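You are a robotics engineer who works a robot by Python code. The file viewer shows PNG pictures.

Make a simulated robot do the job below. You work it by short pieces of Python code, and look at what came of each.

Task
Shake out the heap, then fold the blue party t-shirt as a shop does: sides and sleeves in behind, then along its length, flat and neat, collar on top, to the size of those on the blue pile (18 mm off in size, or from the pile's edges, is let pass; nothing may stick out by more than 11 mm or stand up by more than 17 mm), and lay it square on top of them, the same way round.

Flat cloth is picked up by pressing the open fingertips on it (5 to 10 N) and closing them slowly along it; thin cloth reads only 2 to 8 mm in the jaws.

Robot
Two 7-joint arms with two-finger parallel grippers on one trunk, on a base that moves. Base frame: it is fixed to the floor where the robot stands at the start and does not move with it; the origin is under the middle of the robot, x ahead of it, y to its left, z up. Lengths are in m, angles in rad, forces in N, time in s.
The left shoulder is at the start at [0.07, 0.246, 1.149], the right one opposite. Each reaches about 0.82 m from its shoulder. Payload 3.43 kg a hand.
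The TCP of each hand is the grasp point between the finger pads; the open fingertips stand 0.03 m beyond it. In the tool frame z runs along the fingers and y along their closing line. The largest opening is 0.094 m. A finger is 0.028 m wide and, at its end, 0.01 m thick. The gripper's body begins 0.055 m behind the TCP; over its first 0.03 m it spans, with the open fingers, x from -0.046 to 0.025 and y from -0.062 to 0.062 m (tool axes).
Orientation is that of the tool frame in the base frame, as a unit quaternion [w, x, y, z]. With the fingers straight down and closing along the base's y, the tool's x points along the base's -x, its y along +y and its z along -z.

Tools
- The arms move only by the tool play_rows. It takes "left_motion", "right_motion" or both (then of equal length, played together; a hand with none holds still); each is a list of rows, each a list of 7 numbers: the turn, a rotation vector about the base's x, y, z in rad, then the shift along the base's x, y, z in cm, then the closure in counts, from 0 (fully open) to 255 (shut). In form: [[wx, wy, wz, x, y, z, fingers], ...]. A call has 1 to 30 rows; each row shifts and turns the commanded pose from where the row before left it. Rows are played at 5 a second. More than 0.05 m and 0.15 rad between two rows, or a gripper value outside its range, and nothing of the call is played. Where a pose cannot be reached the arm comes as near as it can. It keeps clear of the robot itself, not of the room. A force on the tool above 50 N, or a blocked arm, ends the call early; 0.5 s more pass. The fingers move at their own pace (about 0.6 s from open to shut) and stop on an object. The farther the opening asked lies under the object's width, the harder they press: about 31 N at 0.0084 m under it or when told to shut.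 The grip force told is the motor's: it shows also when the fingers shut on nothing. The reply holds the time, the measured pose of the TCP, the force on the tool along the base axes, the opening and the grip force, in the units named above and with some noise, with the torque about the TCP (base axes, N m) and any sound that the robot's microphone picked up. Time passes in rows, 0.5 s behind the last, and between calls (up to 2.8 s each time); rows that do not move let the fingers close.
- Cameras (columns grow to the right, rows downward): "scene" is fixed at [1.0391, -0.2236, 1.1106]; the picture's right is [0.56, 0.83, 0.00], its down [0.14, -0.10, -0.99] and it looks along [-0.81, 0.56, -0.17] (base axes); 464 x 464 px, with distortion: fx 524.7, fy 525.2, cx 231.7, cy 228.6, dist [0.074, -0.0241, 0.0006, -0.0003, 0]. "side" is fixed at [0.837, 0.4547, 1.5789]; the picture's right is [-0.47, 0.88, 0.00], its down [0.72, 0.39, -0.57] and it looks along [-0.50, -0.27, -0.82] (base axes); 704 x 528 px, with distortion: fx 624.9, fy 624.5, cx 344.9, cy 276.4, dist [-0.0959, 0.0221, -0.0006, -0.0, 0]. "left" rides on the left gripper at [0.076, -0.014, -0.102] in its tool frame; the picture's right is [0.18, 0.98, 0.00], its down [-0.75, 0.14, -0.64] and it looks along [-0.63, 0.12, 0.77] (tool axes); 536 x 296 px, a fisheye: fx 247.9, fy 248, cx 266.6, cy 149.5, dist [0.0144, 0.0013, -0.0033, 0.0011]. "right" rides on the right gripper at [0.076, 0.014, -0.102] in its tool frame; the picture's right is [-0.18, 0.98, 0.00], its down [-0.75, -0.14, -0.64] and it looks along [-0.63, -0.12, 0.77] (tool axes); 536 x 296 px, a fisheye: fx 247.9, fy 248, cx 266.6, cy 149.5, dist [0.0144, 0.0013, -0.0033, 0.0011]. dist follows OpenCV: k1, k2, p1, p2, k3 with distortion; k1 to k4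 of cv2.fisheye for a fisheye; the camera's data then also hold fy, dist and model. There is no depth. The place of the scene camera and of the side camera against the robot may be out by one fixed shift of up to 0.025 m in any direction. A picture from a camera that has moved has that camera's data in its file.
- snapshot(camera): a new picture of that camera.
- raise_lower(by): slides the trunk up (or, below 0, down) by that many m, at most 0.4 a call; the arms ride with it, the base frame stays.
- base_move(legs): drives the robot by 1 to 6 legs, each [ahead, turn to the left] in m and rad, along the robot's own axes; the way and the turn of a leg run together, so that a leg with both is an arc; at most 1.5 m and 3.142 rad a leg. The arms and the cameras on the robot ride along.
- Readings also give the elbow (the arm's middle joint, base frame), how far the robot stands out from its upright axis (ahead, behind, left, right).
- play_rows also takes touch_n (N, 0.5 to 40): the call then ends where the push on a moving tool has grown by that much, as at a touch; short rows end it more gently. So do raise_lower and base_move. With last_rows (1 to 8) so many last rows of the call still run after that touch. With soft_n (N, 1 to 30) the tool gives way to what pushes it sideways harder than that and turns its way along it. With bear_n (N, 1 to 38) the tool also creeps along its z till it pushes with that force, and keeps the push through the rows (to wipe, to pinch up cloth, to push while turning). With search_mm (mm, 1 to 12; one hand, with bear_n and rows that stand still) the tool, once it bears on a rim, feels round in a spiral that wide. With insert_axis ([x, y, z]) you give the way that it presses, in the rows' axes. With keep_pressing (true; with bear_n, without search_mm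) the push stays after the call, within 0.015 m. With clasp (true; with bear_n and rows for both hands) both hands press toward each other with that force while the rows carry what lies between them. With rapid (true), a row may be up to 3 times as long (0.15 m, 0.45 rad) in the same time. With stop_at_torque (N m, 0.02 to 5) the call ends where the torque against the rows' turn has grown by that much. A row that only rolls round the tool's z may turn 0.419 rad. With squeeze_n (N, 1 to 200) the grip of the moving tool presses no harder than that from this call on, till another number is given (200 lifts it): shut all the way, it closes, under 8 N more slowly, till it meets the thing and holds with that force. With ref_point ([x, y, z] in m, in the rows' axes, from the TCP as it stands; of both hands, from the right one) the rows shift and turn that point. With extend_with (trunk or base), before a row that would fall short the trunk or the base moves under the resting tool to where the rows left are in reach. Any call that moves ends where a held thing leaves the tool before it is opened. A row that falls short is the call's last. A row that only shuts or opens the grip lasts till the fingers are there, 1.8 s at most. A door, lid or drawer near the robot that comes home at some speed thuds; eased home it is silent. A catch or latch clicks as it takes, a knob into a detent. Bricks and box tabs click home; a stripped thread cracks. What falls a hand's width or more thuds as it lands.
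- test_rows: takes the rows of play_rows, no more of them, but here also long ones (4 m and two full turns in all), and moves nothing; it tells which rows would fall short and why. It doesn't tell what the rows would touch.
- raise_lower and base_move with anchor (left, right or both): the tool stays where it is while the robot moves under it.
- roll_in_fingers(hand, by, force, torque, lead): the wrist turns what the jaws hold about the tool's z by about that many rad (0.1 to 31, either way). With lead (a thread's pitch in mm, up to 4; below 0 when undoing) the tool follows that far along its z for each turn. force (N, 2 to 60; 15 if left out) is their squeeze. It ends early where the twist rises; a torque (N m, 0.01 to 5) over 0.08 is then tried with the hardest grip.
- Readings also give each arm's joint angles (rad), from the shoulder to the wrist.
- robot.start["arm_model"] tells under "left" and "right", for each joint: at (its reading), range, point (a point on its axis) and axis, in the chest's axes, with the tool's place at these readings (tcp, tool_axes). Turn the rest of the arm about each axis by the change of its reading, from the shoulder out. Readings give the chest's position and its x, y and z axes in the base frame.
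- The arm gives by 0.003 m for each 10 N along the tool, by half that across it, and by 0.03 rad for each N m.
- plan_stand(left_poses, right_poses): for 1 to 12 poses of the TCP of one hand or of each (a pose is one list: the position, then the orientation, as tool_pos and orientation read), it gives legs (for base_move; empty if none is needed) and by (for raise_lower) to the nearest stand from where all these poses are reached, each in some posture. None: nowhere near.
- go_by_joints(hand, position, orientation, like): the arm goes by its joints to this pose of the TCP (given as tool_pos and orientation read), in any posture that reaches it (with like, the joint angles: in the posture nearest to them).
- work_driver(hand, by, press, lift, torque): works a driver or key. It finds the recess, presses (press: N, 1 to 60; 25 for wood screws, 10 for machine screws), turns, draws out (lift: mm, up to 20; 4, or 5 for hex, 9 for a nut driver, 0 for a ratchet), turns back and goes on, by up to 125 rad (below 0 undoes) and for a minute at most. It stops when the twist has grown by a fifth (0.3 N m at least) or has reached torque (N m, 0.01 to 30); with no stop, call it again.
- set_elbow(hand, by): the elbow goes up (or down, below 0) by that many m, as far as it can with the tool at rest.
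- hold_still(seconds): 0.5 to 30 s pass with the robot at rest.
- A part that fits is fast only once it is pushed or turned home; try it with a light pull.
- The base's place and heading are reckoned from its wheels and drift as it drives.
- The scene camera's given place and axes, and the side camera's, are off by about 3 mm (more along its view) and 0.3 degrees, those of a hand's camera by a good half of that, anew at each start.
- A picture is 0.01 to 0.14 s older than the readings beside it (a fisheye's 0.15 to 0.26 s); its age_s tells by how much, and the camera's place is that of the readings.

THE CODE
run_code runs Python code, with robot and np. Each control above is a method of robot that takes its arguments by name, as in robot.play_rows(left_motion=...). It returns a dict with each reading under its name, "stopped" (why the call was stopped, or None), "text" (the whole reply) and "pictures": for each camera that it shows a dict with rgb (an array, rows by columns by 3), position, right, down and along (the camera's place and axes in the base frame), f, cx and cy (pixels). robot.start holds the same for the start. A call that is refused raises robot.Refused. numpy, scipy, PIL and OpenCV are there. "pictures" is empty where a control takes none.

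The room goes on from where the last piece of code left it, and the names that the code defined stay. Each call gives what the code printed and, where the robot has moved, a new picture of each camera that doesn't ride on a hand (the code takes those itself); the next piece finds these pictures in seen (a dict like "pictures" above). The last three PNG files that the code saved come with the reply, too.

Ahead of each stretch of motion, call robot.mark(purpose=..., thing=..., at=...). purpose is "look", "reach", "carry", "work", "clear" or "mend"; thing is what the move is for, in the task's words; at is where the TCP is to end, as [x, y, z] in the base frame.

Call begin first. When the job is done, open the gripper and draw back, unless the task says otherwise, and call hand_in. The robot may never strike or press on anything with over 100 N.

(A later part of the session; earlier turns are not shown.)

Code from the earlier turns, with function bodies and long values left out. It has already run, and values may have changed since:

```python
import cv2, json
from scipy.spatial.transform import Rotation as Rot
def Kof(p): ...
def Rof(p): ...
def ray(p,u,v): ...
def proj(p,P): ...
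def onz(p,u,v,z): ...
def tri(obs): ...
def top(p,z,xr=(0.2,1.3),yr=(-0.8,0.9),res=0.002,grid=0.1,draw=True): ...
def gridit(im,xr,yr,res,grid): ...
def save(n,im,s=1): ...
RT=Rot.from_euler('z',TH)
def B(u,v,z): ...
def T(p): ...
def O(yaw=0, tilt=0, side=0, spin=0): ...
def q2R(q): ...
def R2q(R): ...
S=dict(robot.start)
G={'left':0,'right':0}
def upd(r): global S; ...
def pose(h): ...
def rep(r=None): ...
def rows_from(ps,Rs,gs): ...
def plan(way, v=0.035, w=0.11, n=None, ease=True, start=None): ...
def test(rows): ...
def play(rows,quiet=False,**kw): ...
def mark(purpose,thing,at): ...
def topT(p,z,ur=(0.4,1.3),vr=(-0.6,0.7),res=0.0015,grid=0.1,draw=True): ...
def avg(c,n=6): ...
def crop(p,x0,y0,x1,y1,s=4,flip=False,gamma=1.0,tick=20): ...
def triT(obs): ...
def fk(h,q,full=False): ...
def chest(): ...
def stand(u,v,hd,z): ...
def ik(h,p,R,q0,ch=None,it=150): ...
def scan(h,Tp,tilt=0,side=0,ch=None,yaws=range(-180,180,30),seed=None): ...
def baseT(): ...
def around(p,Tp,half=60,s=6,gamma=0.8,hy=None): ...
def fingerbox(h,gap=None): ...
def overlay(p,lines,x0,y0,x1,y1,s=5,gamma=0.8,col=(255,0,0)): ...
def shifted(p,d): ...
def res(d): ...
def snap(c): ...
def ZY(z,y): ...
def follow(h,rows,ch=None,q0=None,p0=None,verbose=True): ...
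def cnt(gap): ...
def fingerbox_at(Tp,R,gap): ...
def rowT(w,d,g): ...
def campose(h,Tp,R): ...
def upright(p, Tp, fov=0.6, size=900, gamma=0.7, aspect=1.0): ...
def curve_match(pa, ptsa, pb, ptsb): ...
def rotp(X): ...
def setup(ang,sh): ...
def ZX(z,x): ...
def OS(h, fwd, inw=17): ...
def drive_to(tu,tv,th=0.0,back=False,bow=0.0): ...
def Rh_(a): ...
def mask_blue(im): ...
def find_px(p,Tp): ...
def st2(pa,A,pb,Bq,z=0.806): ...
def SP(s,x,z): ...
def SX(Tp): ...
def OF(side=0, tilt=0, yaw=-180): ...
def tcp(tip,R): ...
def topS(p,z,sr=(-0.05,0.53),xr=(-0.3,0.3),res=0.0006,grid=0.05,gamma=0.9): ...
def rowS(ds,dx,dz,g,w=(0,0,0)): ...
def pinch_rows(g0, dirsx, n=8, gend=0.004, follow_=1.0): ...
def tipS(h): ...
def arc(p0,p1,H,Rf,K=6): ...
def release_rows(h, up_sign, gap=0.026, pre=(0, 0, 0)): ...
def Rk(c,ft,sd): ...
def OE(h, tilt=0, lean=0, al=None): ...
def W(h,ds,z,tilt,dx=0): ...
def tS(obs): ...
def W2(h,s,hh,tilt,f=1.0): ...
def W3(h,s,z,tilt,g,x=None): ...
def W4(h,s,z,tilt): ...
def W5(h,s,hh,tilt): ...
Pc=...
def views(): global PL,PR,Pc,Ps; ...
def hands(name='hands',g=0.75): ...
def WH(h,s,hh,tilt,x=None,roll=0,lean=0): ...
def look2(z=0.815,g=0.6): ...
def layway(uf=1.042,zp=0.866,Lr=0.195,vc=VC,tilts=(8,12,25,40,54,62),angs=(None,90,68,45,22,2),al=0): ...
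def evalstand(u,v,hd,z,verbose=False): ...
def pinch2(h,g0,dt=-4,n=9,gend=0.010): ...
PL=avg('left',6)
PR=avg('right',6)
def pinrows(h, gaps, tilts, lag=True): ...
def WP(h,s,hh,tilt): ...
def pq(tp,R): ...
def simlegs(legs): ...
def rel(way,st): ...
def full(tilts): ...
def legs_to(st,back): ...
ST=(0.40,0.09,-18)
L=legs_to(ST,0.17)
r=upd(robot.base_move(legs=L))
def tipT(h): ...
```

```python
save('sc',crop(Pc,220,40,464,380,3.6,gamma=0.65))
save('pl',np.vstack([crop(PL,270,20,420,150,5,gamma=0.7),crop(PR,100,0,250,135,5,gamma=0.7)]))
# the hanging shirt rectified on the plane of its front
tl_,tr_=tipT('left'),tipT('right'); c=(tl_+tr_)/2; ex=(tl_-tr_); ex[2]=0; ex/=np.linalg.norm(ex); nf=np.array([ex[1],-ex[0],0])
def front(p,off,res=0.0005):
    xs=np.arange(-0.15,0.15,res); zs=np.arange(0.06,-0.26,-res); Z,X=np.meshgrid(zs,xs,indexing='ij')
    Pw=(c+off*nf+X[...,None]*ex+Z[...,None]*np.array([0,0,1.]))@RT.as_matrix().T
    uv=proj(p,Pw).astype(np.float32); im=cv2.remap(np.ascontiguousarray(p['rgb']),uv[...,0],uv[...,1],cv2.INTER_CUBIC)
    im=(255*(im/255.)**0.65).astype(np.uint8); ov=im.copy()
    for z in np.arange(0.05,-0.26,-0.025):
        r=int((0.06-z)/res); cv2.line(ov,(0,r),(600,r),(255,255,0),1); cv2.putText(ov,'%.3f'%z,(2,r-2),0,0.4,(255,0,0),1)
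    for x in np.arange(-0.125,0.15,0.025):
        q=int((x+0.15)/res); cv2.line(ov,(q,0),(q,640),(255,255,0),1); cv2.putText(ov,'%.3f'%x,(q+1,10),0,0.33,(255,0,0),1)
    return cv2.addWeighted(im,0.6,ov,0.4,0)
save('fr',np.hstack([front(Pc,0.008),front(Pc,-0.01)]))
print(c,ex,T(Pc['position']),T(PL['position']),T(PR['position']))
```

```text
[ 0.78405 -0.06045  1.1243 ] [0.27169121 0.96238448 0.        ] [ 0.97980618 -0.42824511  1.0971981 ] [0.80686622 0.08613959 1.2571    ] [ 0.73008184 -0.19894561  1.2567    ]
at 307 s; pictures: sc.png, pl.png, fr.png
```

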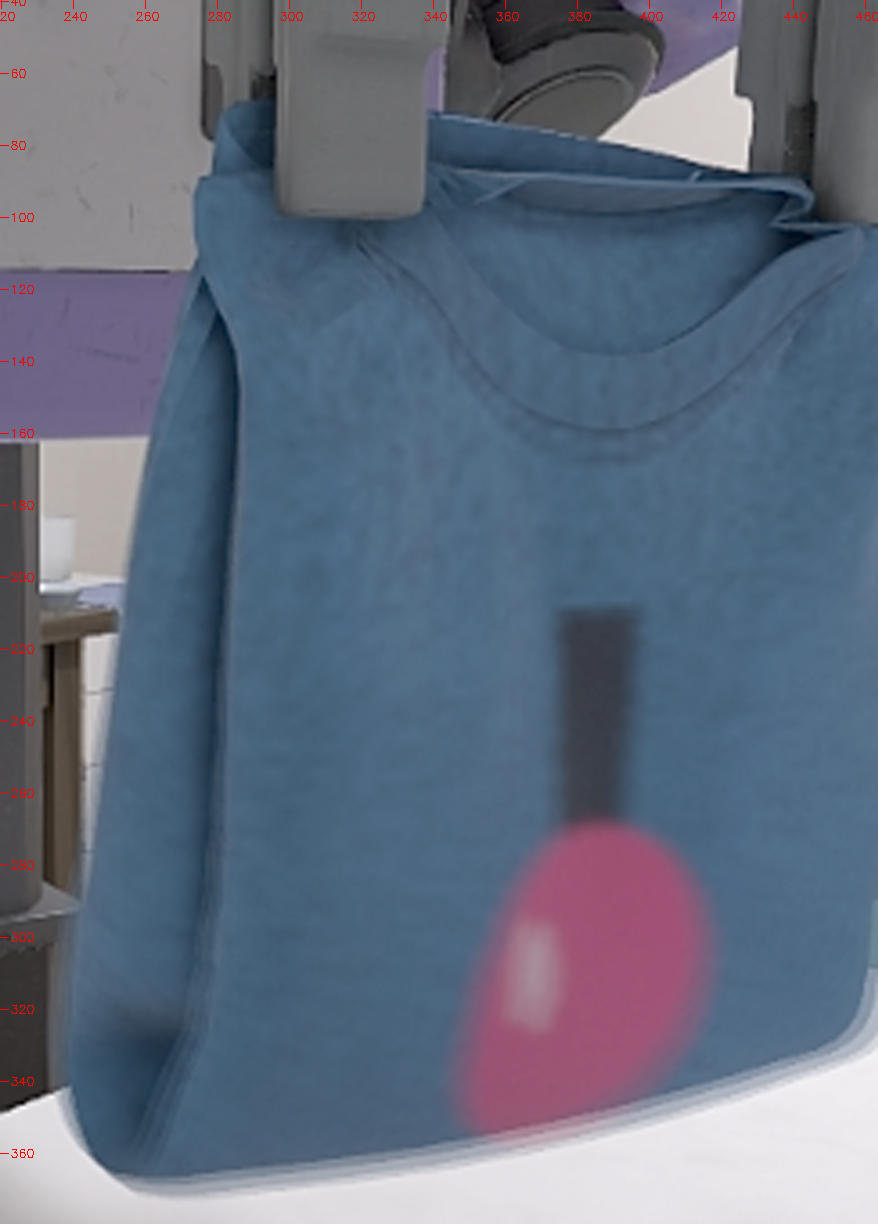

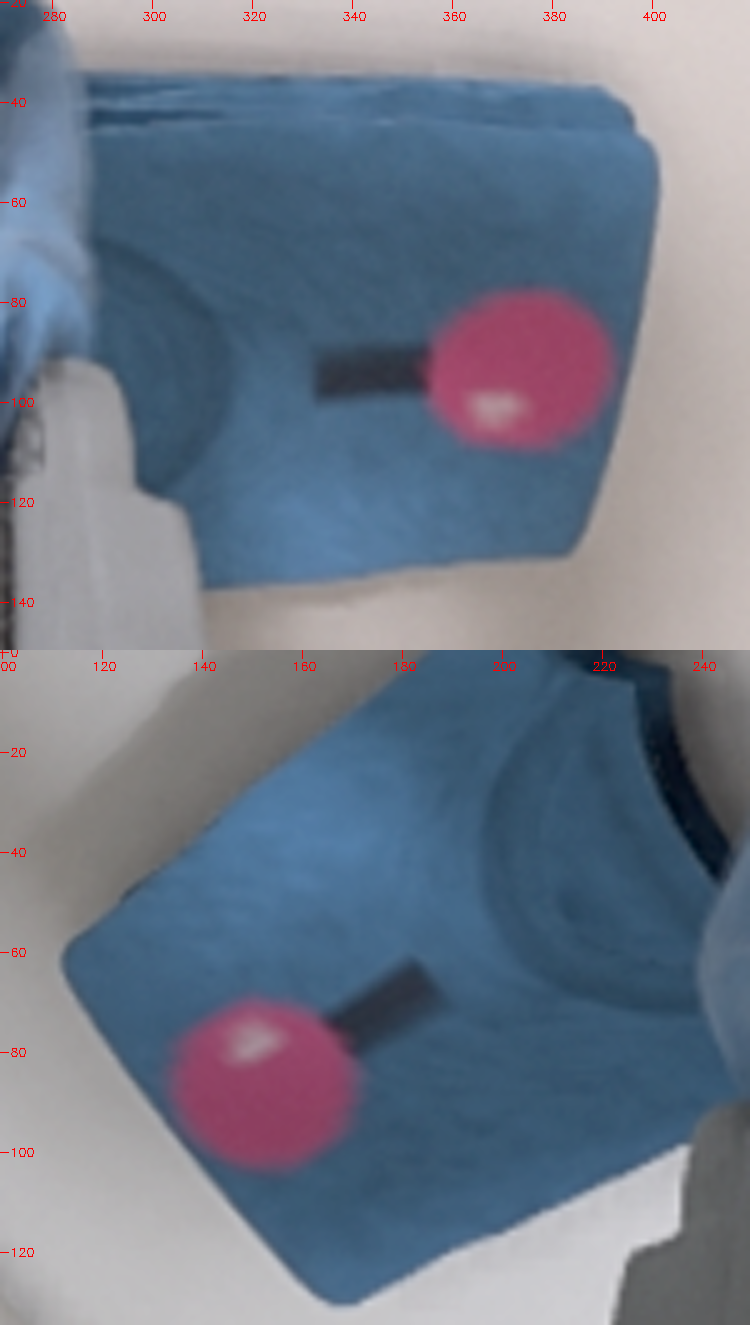

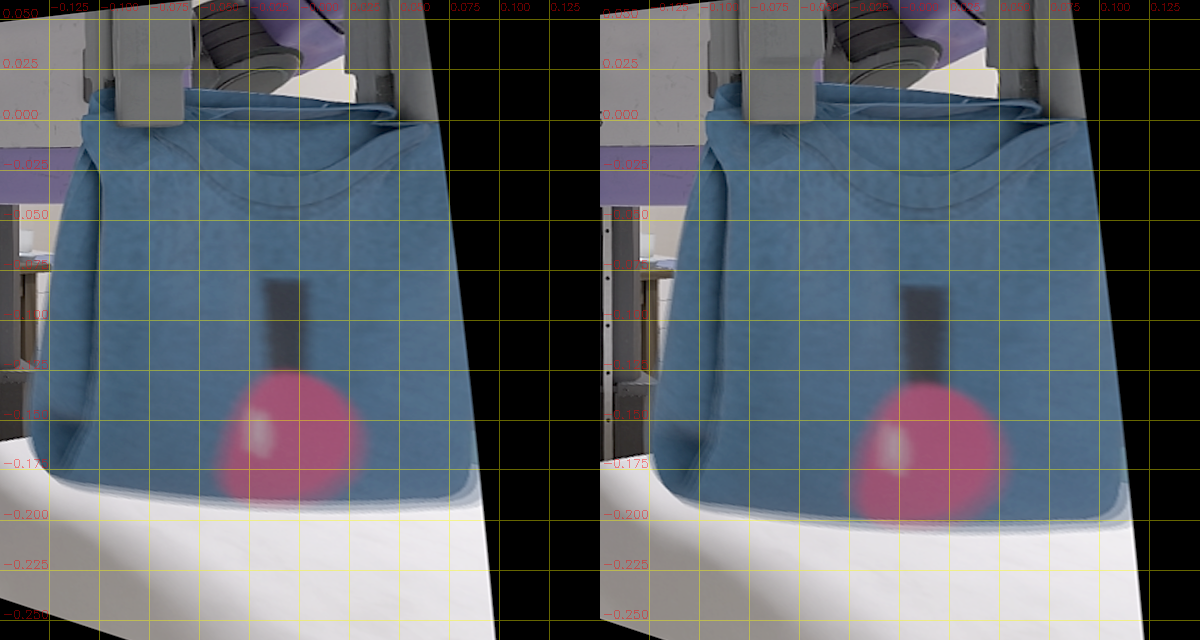

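```python
HS=0.0722
def WL(h,u,z,tilt,v=None,yaw=0.8):
    sg=1 if h=='left' else -1; R=OE(h,tilt,0,2.0); v=-0.126+(u-0.837)*0.0175 if v is None else v
    a=np.radians(yaw); return (tcp(np.array([u-sg*HS*np.sin(a),v+sg*HS*np.cos(a),z]),R),R)
way={h:[WL(h,1.042,1.088,16)] for h in ['left','right']}
rows=plan(way,v=0.018)
t=test(rows); print(len(rows['left']),t)
def lookT(z=0.86,g=0.7):
    views(); hands(g=g)
    save('tops',np.hstack([topT(p,z,(0.75,1.11),(-0.275,0.025),0.0005,0.025) for p in (PL,PR)]))
    print(tipT('left'),tipT('right'),S['left_finger_gap'],S['right_finger_gap'],T(S['right_elbow']).round(3),S['chest position'])
if t.startswith('every'):
    mark('carry','blue party t-shirt',way['right'][-1][0])
    play(rows,quiet=True); lookT(0.875)
```

```text
18 every row is in reach
[ 1.0396 -0.0502  1.088 ] [ 1.0412 -0.1952  1.0884] 0.006 0.0062 [ 0.654 -0.27   1.285] [0.3737, 0.169, 1.2341]
at 312 s; pictures: scene, side, hands.png, tops.png
```

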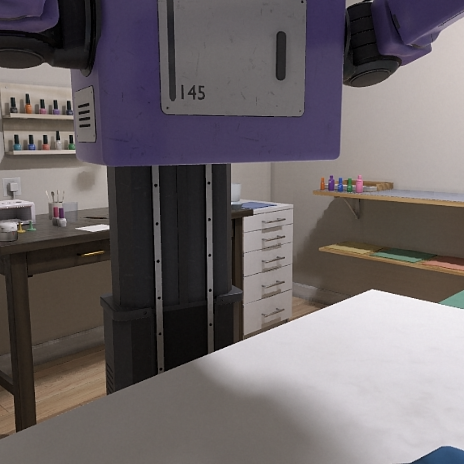

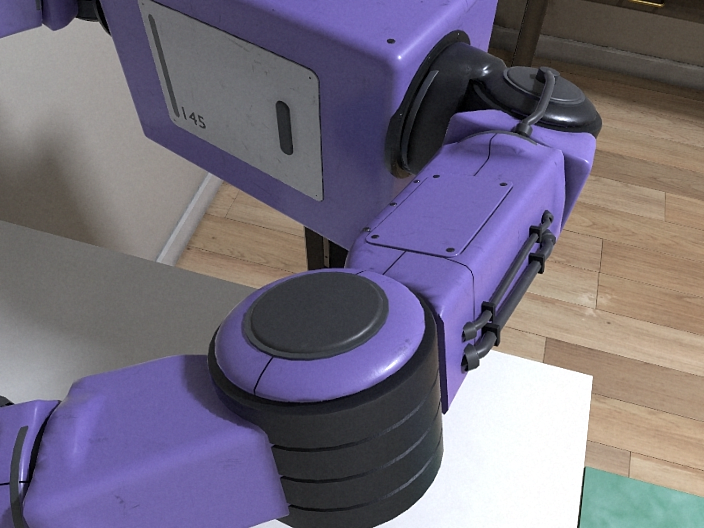

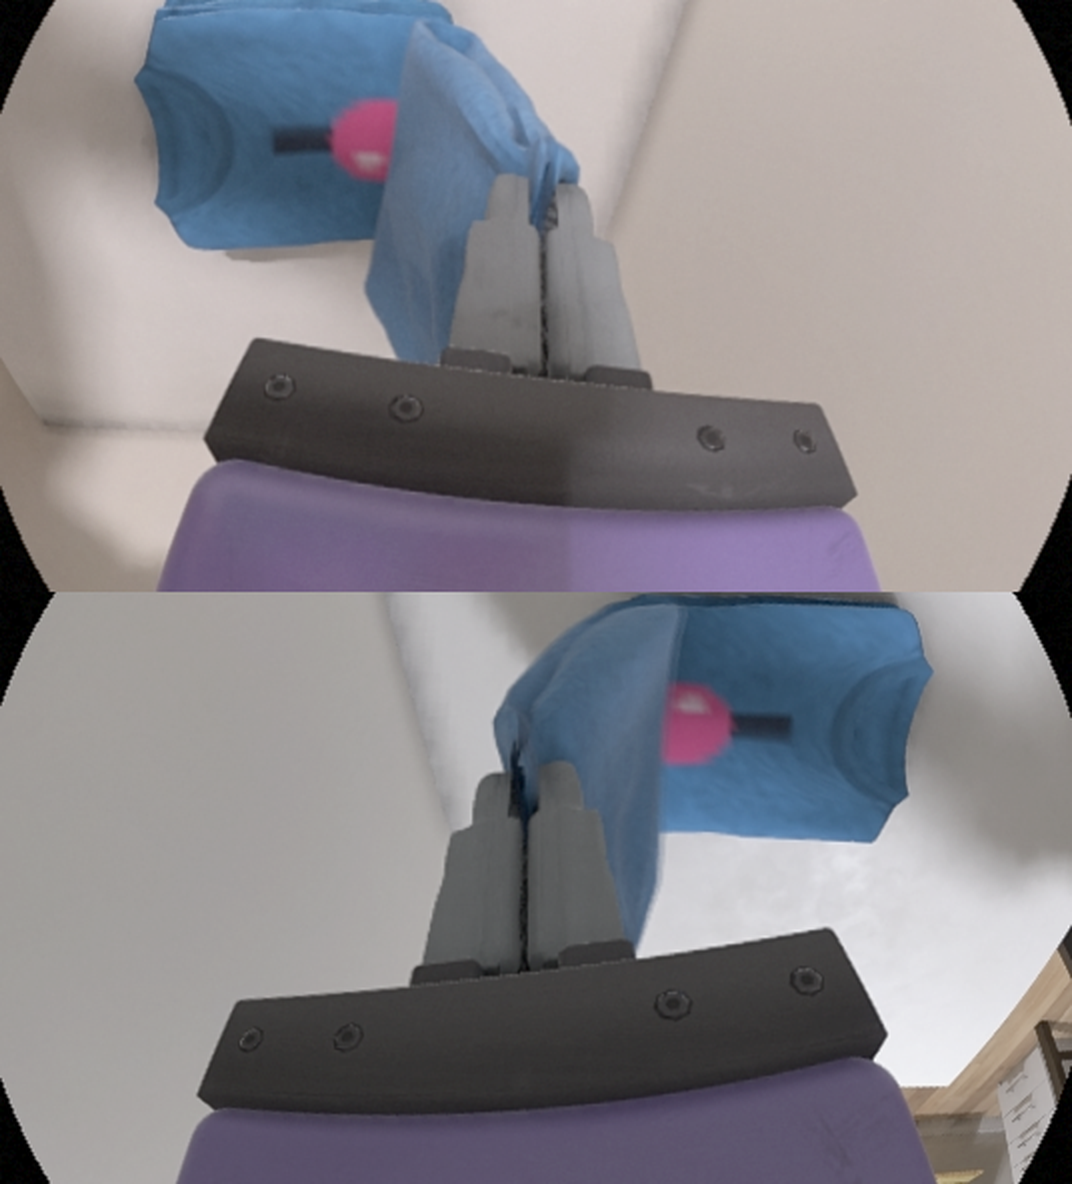

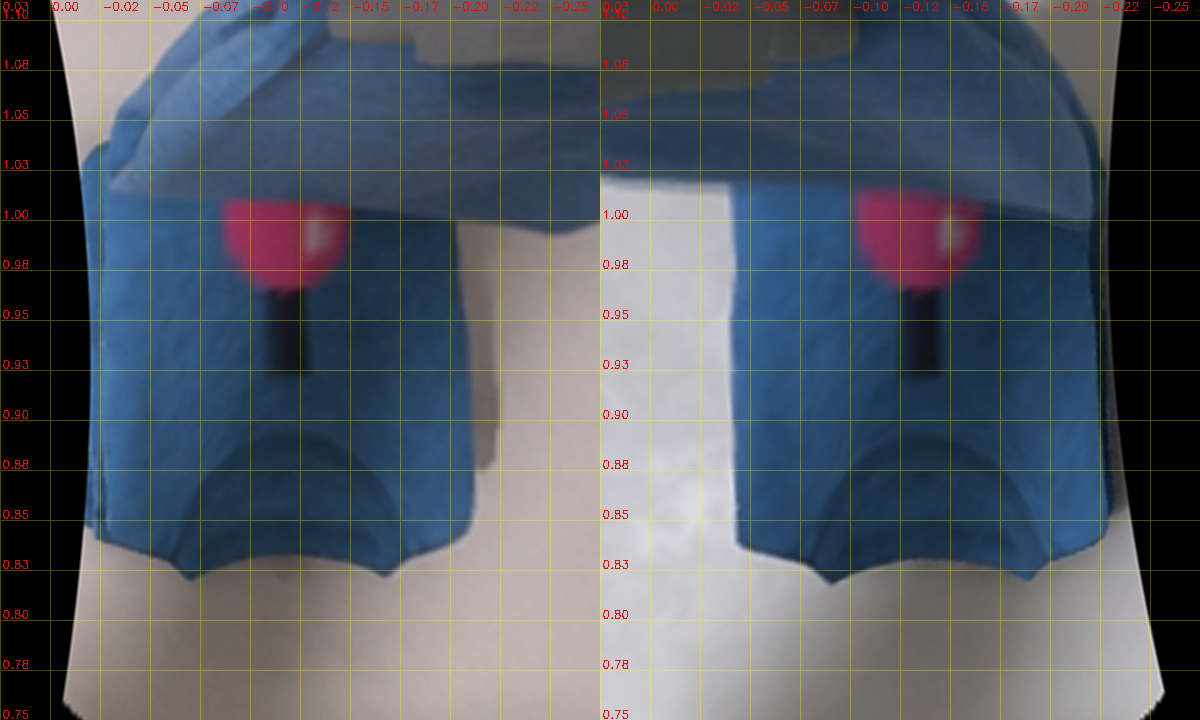

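```python
PLc,PRc=PL,PR
save('pl',crop(PL,55,0,295,170,4.6,gamma=0.65))
save('pr',crop(PR,235,0,475,170,4.6,gamma=0.65))
def pix(p,u,v,z): return proj(p,B(u,v,z)[None])[0]
def tri2(a,b,z=0.875):
    x=pix(PLc,*a,z); y=pix(PRc,*b,z); return triT([(PLc,*x),(PRc,*y)])
def g2(px,py,off=0): return (1.11-py*0.0005,0.025-(px-off)*0.0005)
for nm,a,b in [('tipL',(191,580),(832,585)),('tipR',(386,577),(1030,580)),('stem',(289,375),(922,377)),('collar',(291,433),(928,436)),('shL',(104,540),(738,545)),('shR',(468,535),(1102,541)),('neck',(290,555),(935,558))]:
    print(nm,tri2(g2(*a),g2(*b,600)))
```

```text
tipL (array([ 0.8059, -0.0778,  0.8498]), [0.0014, 0.0014])
tipR (array([ 0.8072, -0.1836,  0.8482]), [0.001, 0.001])
stem (array([ 0.918 , -0.128 ,  0.8551]), [0.0007, 0.0007])
collar (array([ 0.8863, -0.1302,  0.8526]), [0.001, 0.001])
shL (array([ 0.8294, -0.0303,  0.8542]), [0.0014, 0.0014])
shR (array([ 0.8321, -0.2233,  0.855 ]), [0.0017, 0.0017])
neck (array([ 0.8187, -0.132 ,  0.8473]), [0.001, 0.001])
at 312 s; pictures: pl.png, pr.png
```

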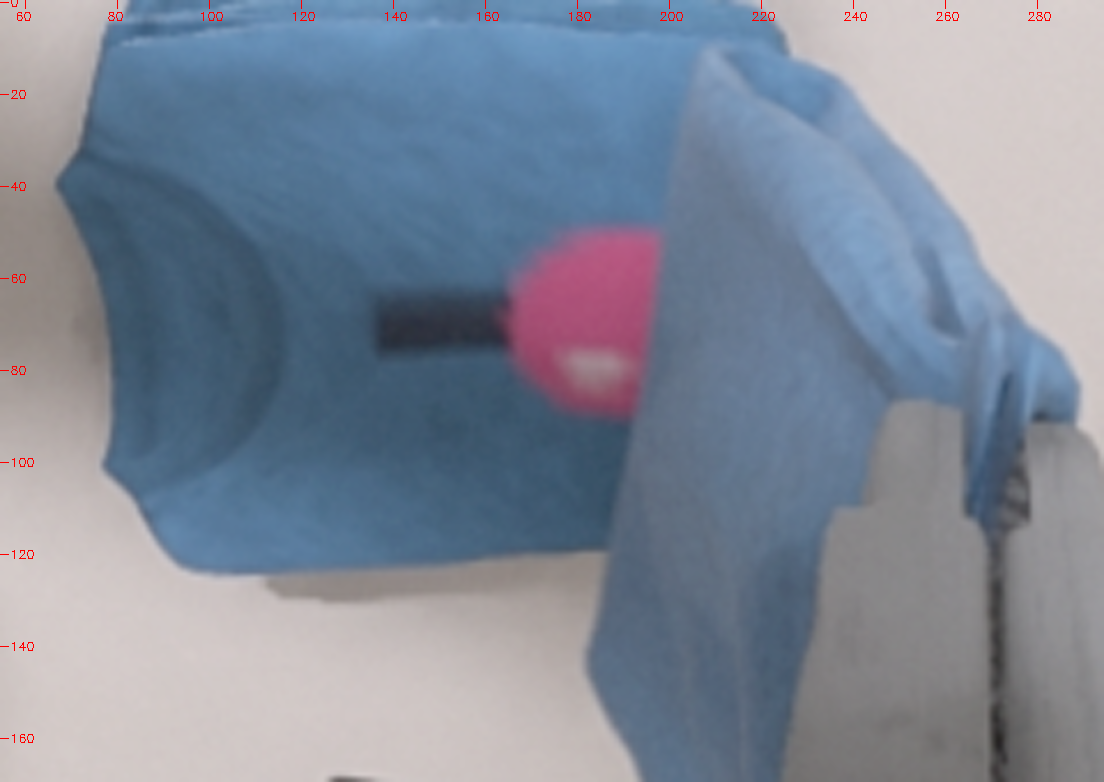

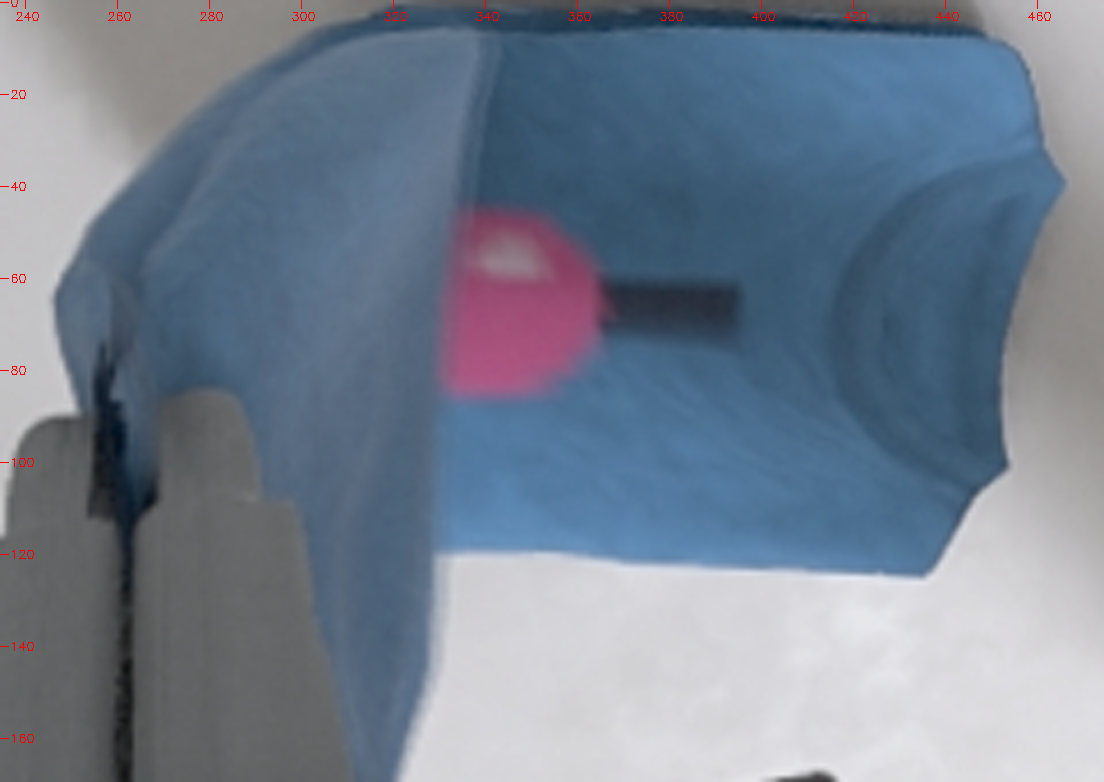

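```python
WPs=[(1.064,1.068,20,3.5),(1.040,1.054,22,3.0),(0.988,1.040,28,1.5),(0.927,1.010,36,0.8)]
way={h:[WL(h,u,z,t,yaw=y) for u,z,t,y in WPs] for h in ['left','right']}
rows=plan(way,v=0.013)
t=test(rows); print(len(rows['left']),t)
if t.startswith('every'):
    mark('carry','blue party t-shirt',way['right'][-1][0])
    play(rows,quiet=True); lookT(0.865)
```

```text
17 every row is in reach
[ 0.9264 -0.052   1.0096] [ 0.9284 -0.1968  1.0097] 0.006 0.0062 [ 0.542 -0.409  1.248] [0.374, 0.1691, 1.2341]
at 317 s; pictures: scene, side, hands.png, tops.png
```

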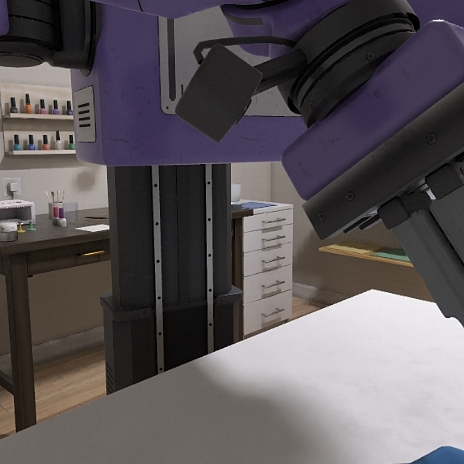

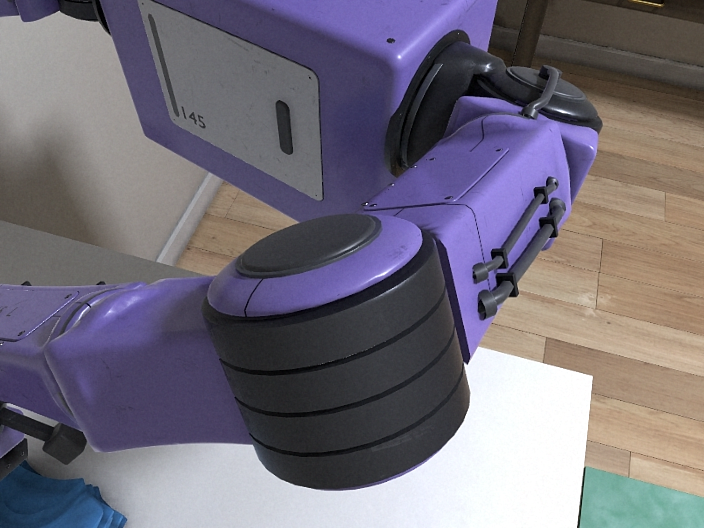

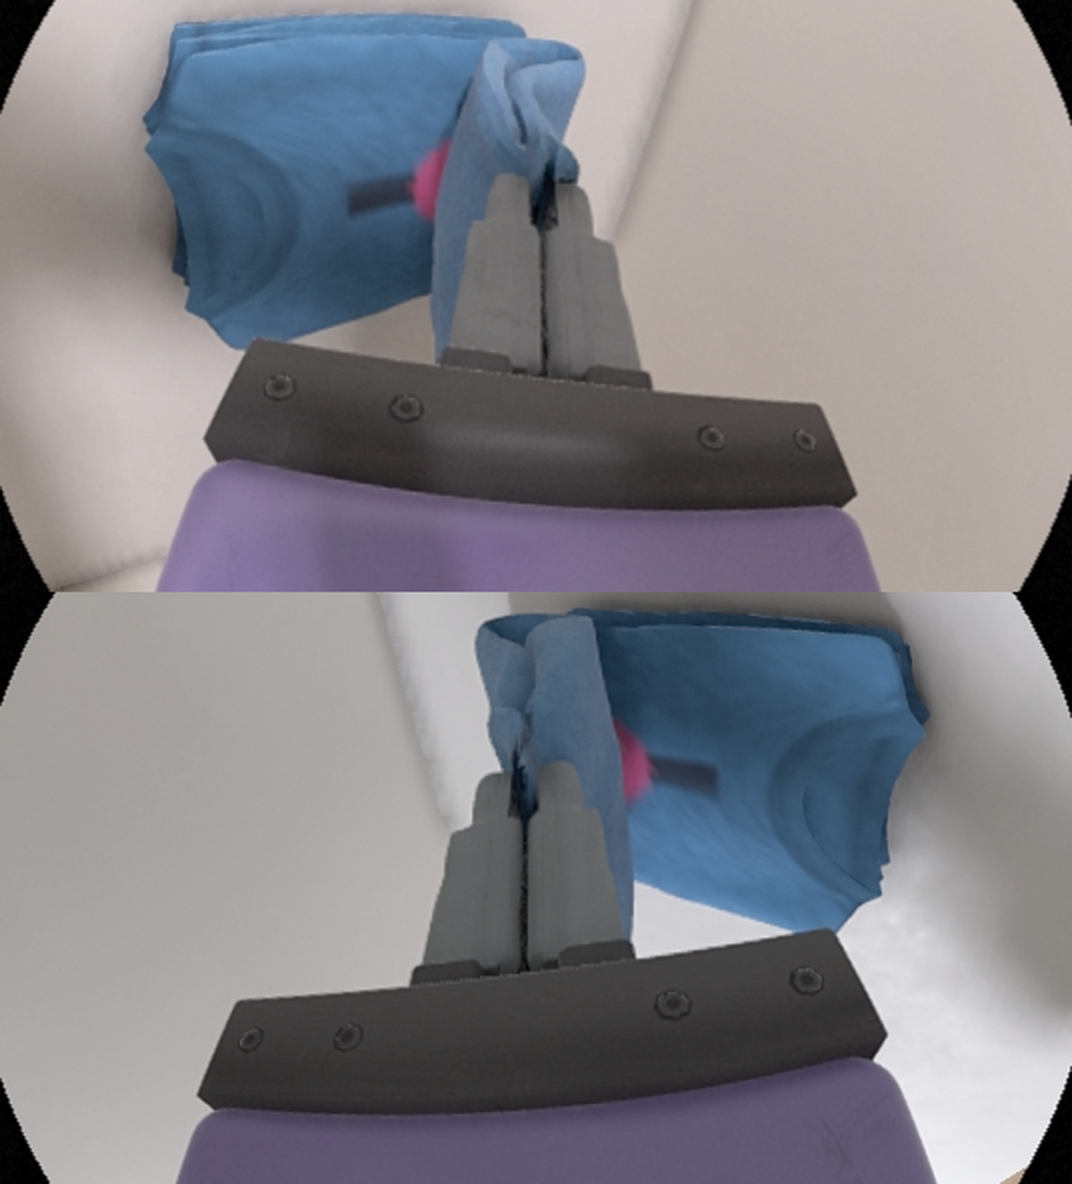

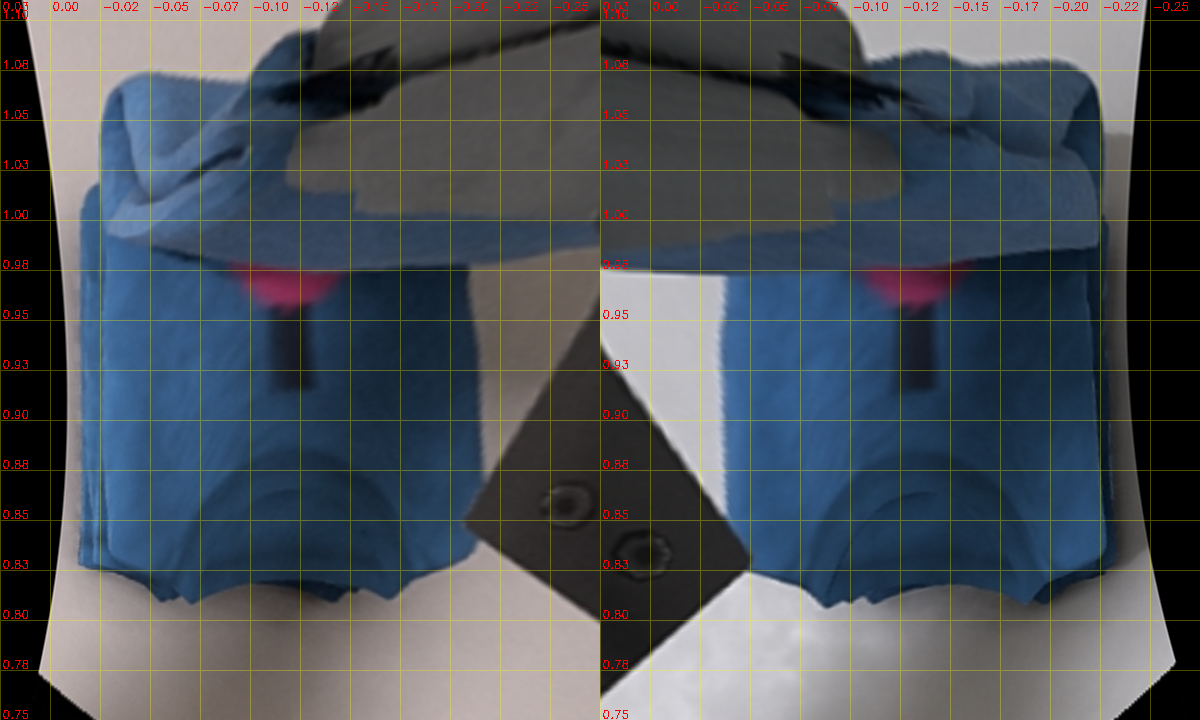

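```python
WPs=[(0.879,0.966,45),(0.853,0.918,53),(0.843,0.890,57)]
way={h:[WL(h,u,z,t) for u,z,t in WPs] for h in ['left','right']}
rows=plan(way,v=0.012)
t=test(rows); print(len(rows['left']),t)
if t.startswith('every'):
    mark('carry','blue party t-shirt',way['right'][-1][0])
    play(rows,quiet=True); lookT(0.868)
    print(S['left_joint angles'],S['right_joint angles'],S['left_force'],S['right_force'],T(PL['position']),T(PR['position']))
```

```text
15 every row is in reach
[ 0.8411 -0.0536  0.8903] [ 0.8433 -0.198   0.8906] 0.006 0.0062 [ 0.457 -0.433  1.151] [0.3736, 0.169, 1.2353]
[1.73, -0.244, 0.782, 1.768, -1.644, -1.869, 1.649] [1.105, 1.035, 1.321, 2.138, -0.408, 0.942, 2.897] [-0.8, 0.1, -0.8] [-0.8, 0.7, 3.1] [0.71911142 0.01840558 0.9494    ] [ 0.72664166 -0.27749149  0.9503    ]
at 321 s; pictures: scene, side, hands.png, tops.png
```

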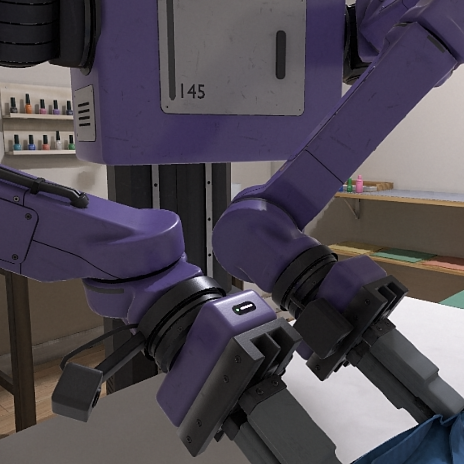

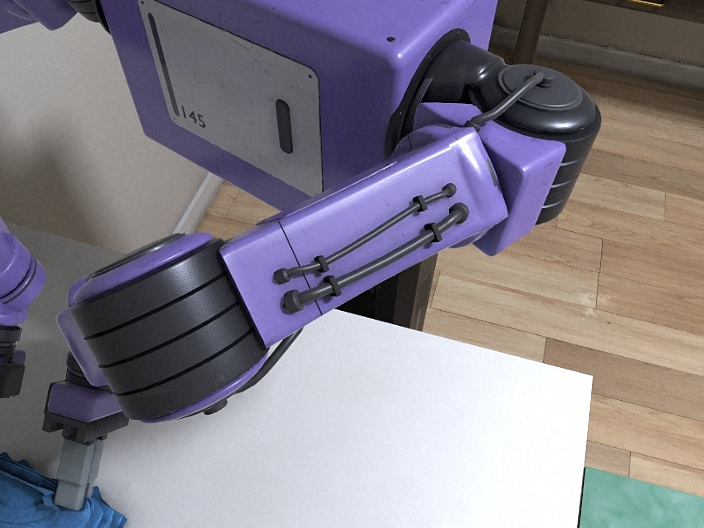

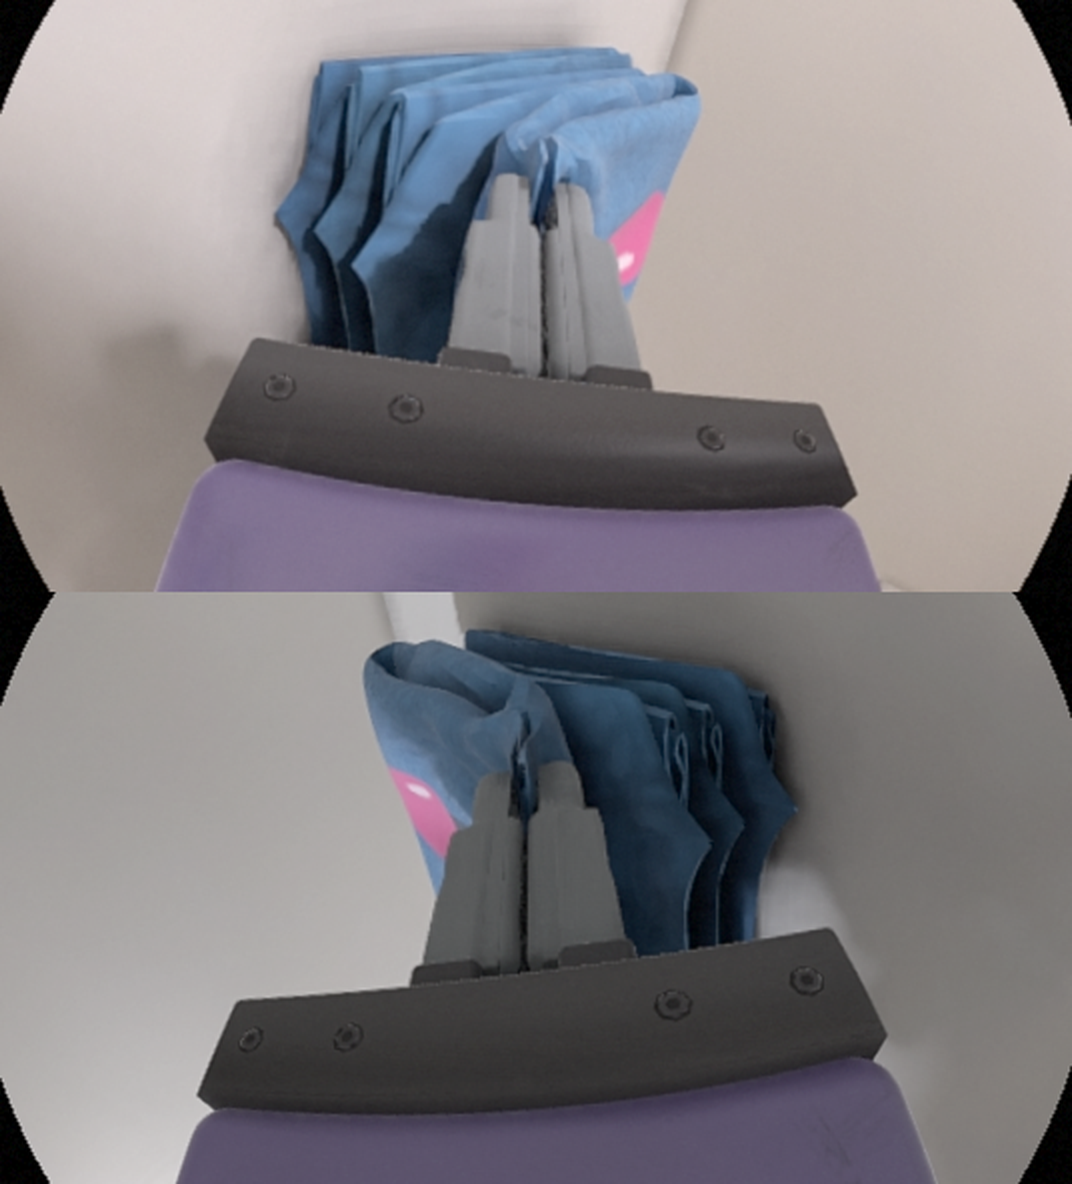

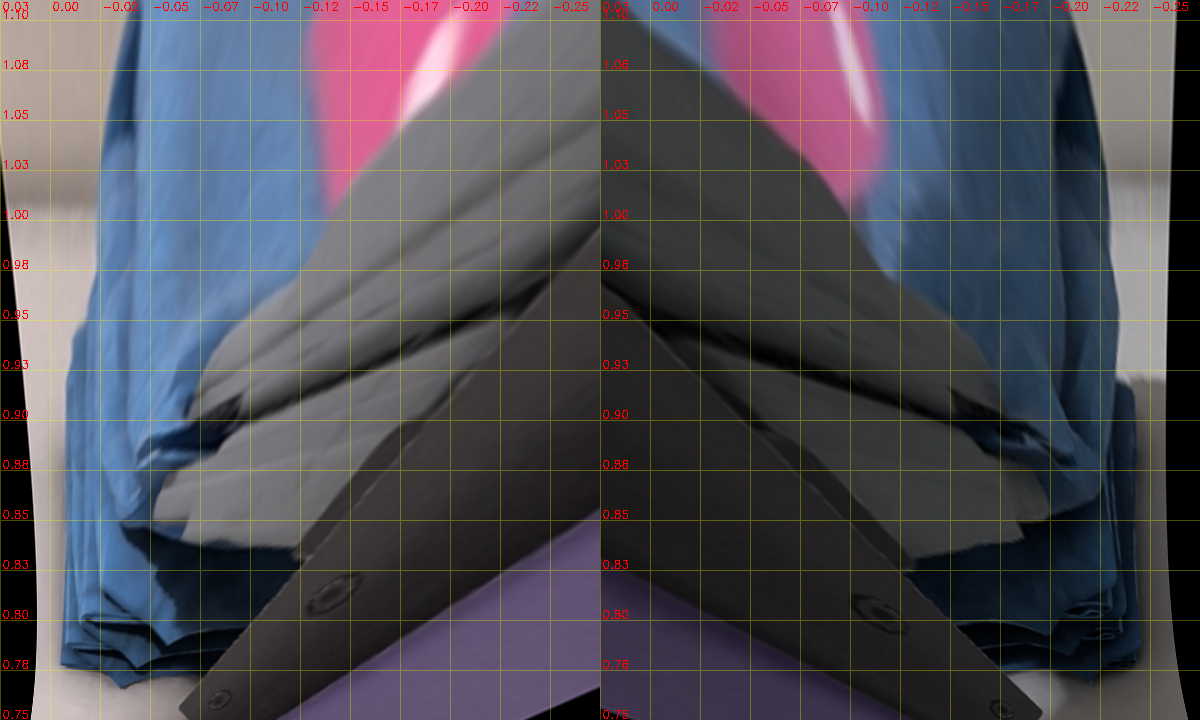

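```python
PLd,PRd=PL,PR
save('pl',crop(PL,210,10,370,160,6.5,gamma=0.7,tick=10))
save('pr',crop(PR,170,10,330,160,6.5,gamma=0.55,tick=10))
def hl(p,x0,y0,x1,y1):
    g=p['rgb'][y0:y1,x0:x1,1].astype(float); r=p['rgb'][y0:y1,x0:x1,0].astype(float)
    w=np.clip(g-(g.max()-25),0,None)*(r>r.max()-25); Y,X=np.mgrid[y0:y1,x0:x1]; return (X*w).sum()/w.sum(),(Y*w).sum()/w.sum()
a=hl(PL,308,125,317,137); b=hl(PR,203,94,216,105); print(a,b,triT([(PL,*a),(PR,*b)]))
a=hl(PLc,176,74,191,86); b=hl(PRc,336,50,354,62); print('pile highlight',a,b,triT([(PLc,*a),(PRc,*b)]))
def onv(p,x,y,v):
    o,d=ray(p,x,y); o=T(o); d=T(d); return (o+d*(v-o[1])/d[1]).round(4)
```

```text
(np.float64(311.7340153452685), np.float64(130.3913043478261)) (np.float64(209.2445054945055), np.float64(98.87087912087912)) (array([ 0.9932, -0.143 ,  0.887 ]), [0.0006, 0.0006])
pile highlight (np.float64(183.94709677419354), np.float64(78.91870967741936)) (np.float64(345.3109151047409), np.float64(56.48952590959206)) (array([ 0.9934, -0.1415,  0.8545]), [0.0002, 0.0002])
at 321 s; pictures: pl.png, pr.png
```

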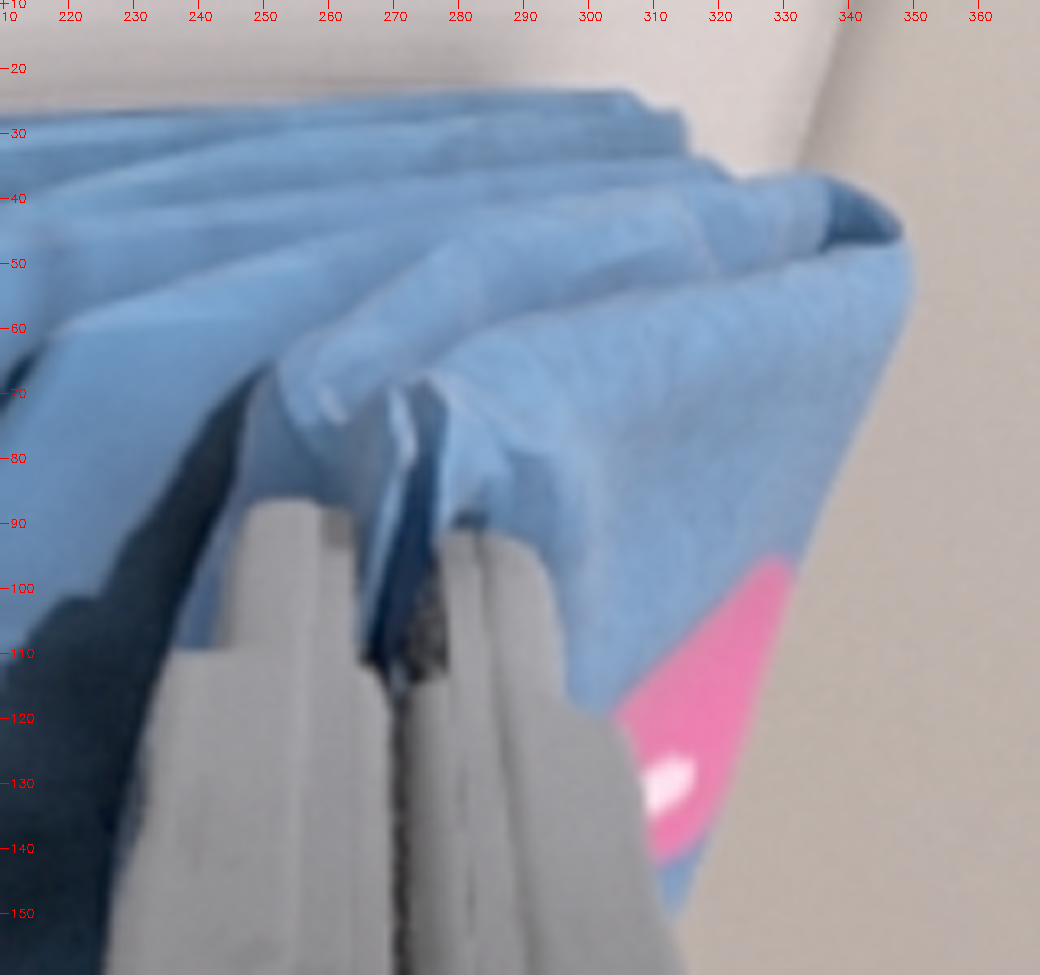

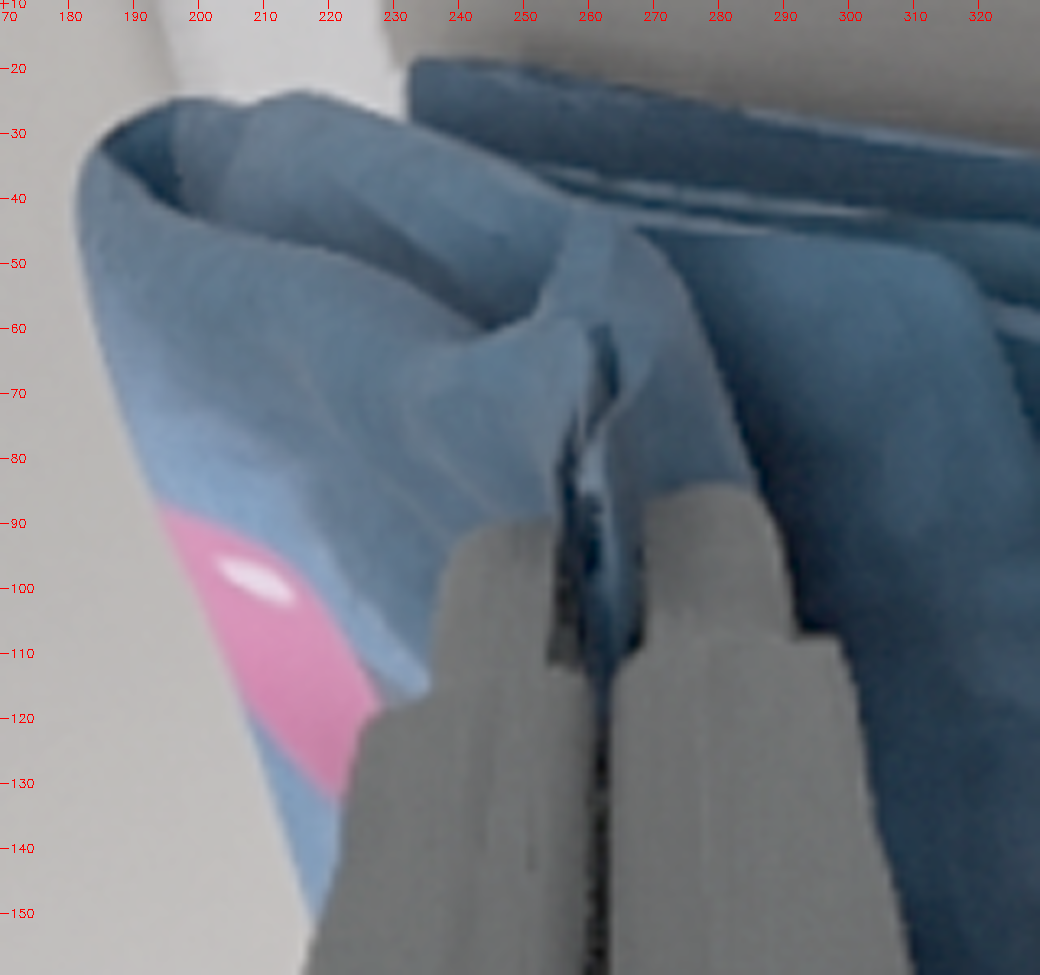

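```python
rows={}
for h in ['left','right']:
    tp,R=WL(h,0.843,0.873,57)
    a=plan({h:[(tp,R,255)]},n=3)[h]
    y=RT.inv().apply(R.apply([0,1,0])); y*=np.sign(y[2]); z=RT.inv().apply(R.apply([0,0,1]))
    gp=0.026; d=y*(gp-0.006)/2
    b=[rowT((0,0,0),d*0.5,255),rowT((0,0,0),d*0.5,cnt(gp)),rowT((0,0,0),(0,0,0),cnt(gp))]
    p1=tp+d; g0=G[h]; G[h]=cnt(gp)
    p2=p1-z*0.034+np.array([-0.004,0,0]); 
    tp3,R3=WL(h,0.805,0.935,42)
    c=plan({h:[(p2,R,cnt(gp)),(tp3,R3,cnt(gp))]},n=9,v=0.008,start={h:(B(*p1),R)})[h]
    G[h]=g0; rows[h]=a+b+c
t=test(rows); print(len(rows['left']),len(rows['right']),t)
print(np.round(rows['right'],2))
```

```text
15 15 every row is in reach
[[ 0.00e+00  0.00e+00 -0.00e+00  2.00e-02  0.00e+00 -4.10e-01  2.55e+02]
 [ 0.00e+00  0.00e+00 -0.00e+00  4.00e-02  0.00e+00 -9.20e-01  2.55e+02]
 [ 0.00e+00  0.00e+00 -0.00e+00  2.00e-02  0.00e+00 -4.10e-01  2.55e+02]
 [ 0.00e+00  0.00e+00  0.00e+00  2.70e-01  6.00e-02  4.20e-01  2.55e+02]
 [ 0.00e+00  0.00e+00  0.00e+00  2.70e-01  6.00e-02  4.20e-01  1.84e+02]
 [ 0.00e+00  0.00e+00  0.00e+00  0.00e+00  0.00e+00  0.00e+00  1.84e+02]
 [ 0.00e+00  0.00e+00  0.00e+00 -4.90e-01 -1.20e-01  1.20e-01  1.84e+02]
 [ 0.00e+00  0.00e+00  0.00e+00 -1.03e+00 -2.40e-01  3.70e-01  1.84e+02]
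 [ 0.00e+00  0.00e+00  0.00e+00 -9.40e-01 -2.20e-01  5.30e-01  1.84e+02]
 [ 0.00e+00  0.00e+00  0.00e+00 -6.10e-01 -1.30e-01  6.30e-01  1.84e+02]
 [-1.00e-02  4.00e-02  0.00e+00 -2.70e-01 -4.00e-02  7.30e-01  1.84e+02]
 [-2.00e-02  6.00e-02  0.00e+00 -2.00e-01 -3.00e-02  9.10e-01  1.84e+02]
 [-2.00e-02  6.00e-02 -0.00e+00 -1.40e-01 -2.00e-02  1.08e+00  1.84e+02]
 [-1.00e-02  6.00e-02 -0.00e+00 -7.00e-02 -1.00e-02  1.08e+00  1.84e+02]
 [-1.00e-02  3.00e-02  0.00e+00 -1.00e-02 -0.00e+00  5.10e-01  1.84e+02]]
at 324 s; pictures: scene, side
```

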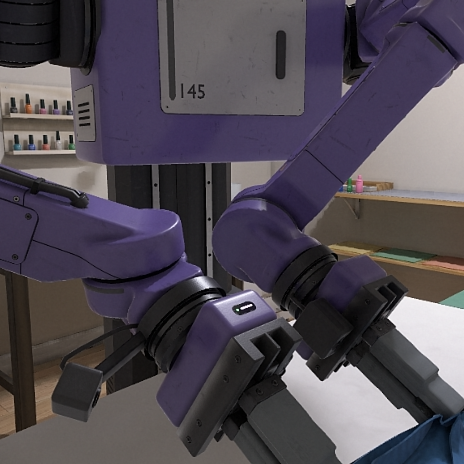

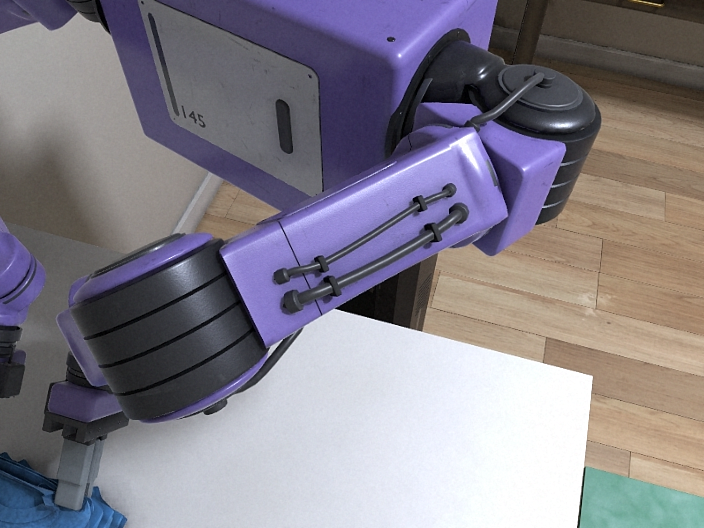

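```python
rows={}
for h in ['left','right']:
    tp,R=WL(h,0.843,0.873,57)
    a=plan({h:[(tp,R,255)]},n=3)[h]
    y=RT.inv().apply(R.apply([0,1,0])); y*=np.sign(y[2]); z=RT.inv().apply(R.apply([0,0,1]))
    gp=0.026; d=y*(gp-0.006)/2
    b=[rowT((0,0,0),d*0.5,255),rowT((0,0,0),d*0.5,cnt(gp)),rowT((0,0,0),(0,0,0),cnt(gp))]
    p1=tp+d; g0=G[h]; G[h]=cnt(gp)
    p2=p1-z*0.040+np.array([-0.006,0,0])
    tp3,R3=WL(h,0.800,0.945,38)
    c=plan({h:[(p2,R,cnt(gp)),(tp3,R3,cnt(gp))]},n=10,v=0.008,start={h:(B(*p1),R)})[h]
    G[h]=g0; rows[h]=a+b+c
t=test(rows); print(len(rows['left']),len(rows['right']),t)
if t.startswith('every'):
    mark('carry','blue party t-shirt',WL('right',0.843,0.873,57)[0])
    play({h:rows[h][:3] for h in rows},quiet=True); print(S['left_force'],S['right_force'])
    mark('clear','blue party t-shirt',tp3)
    play({h:rows[h][3:] for h in rows},quiet=True); lookT(0.875)
```

```text
16 16 every row is in reach
[-1.8, 0.7, 2.0] [-1.2, 0.5, 4.8]
[ 0.7989 -0.055   0.9456] [ 0.8007 -0.1988  0.9451] 0.0261 0.0262 [ 0.445 -0.446  1.197] [0.3735, 0.1687, 1.2355]
at 331 s; pictures: scene, side, hands.png, tops.png
```

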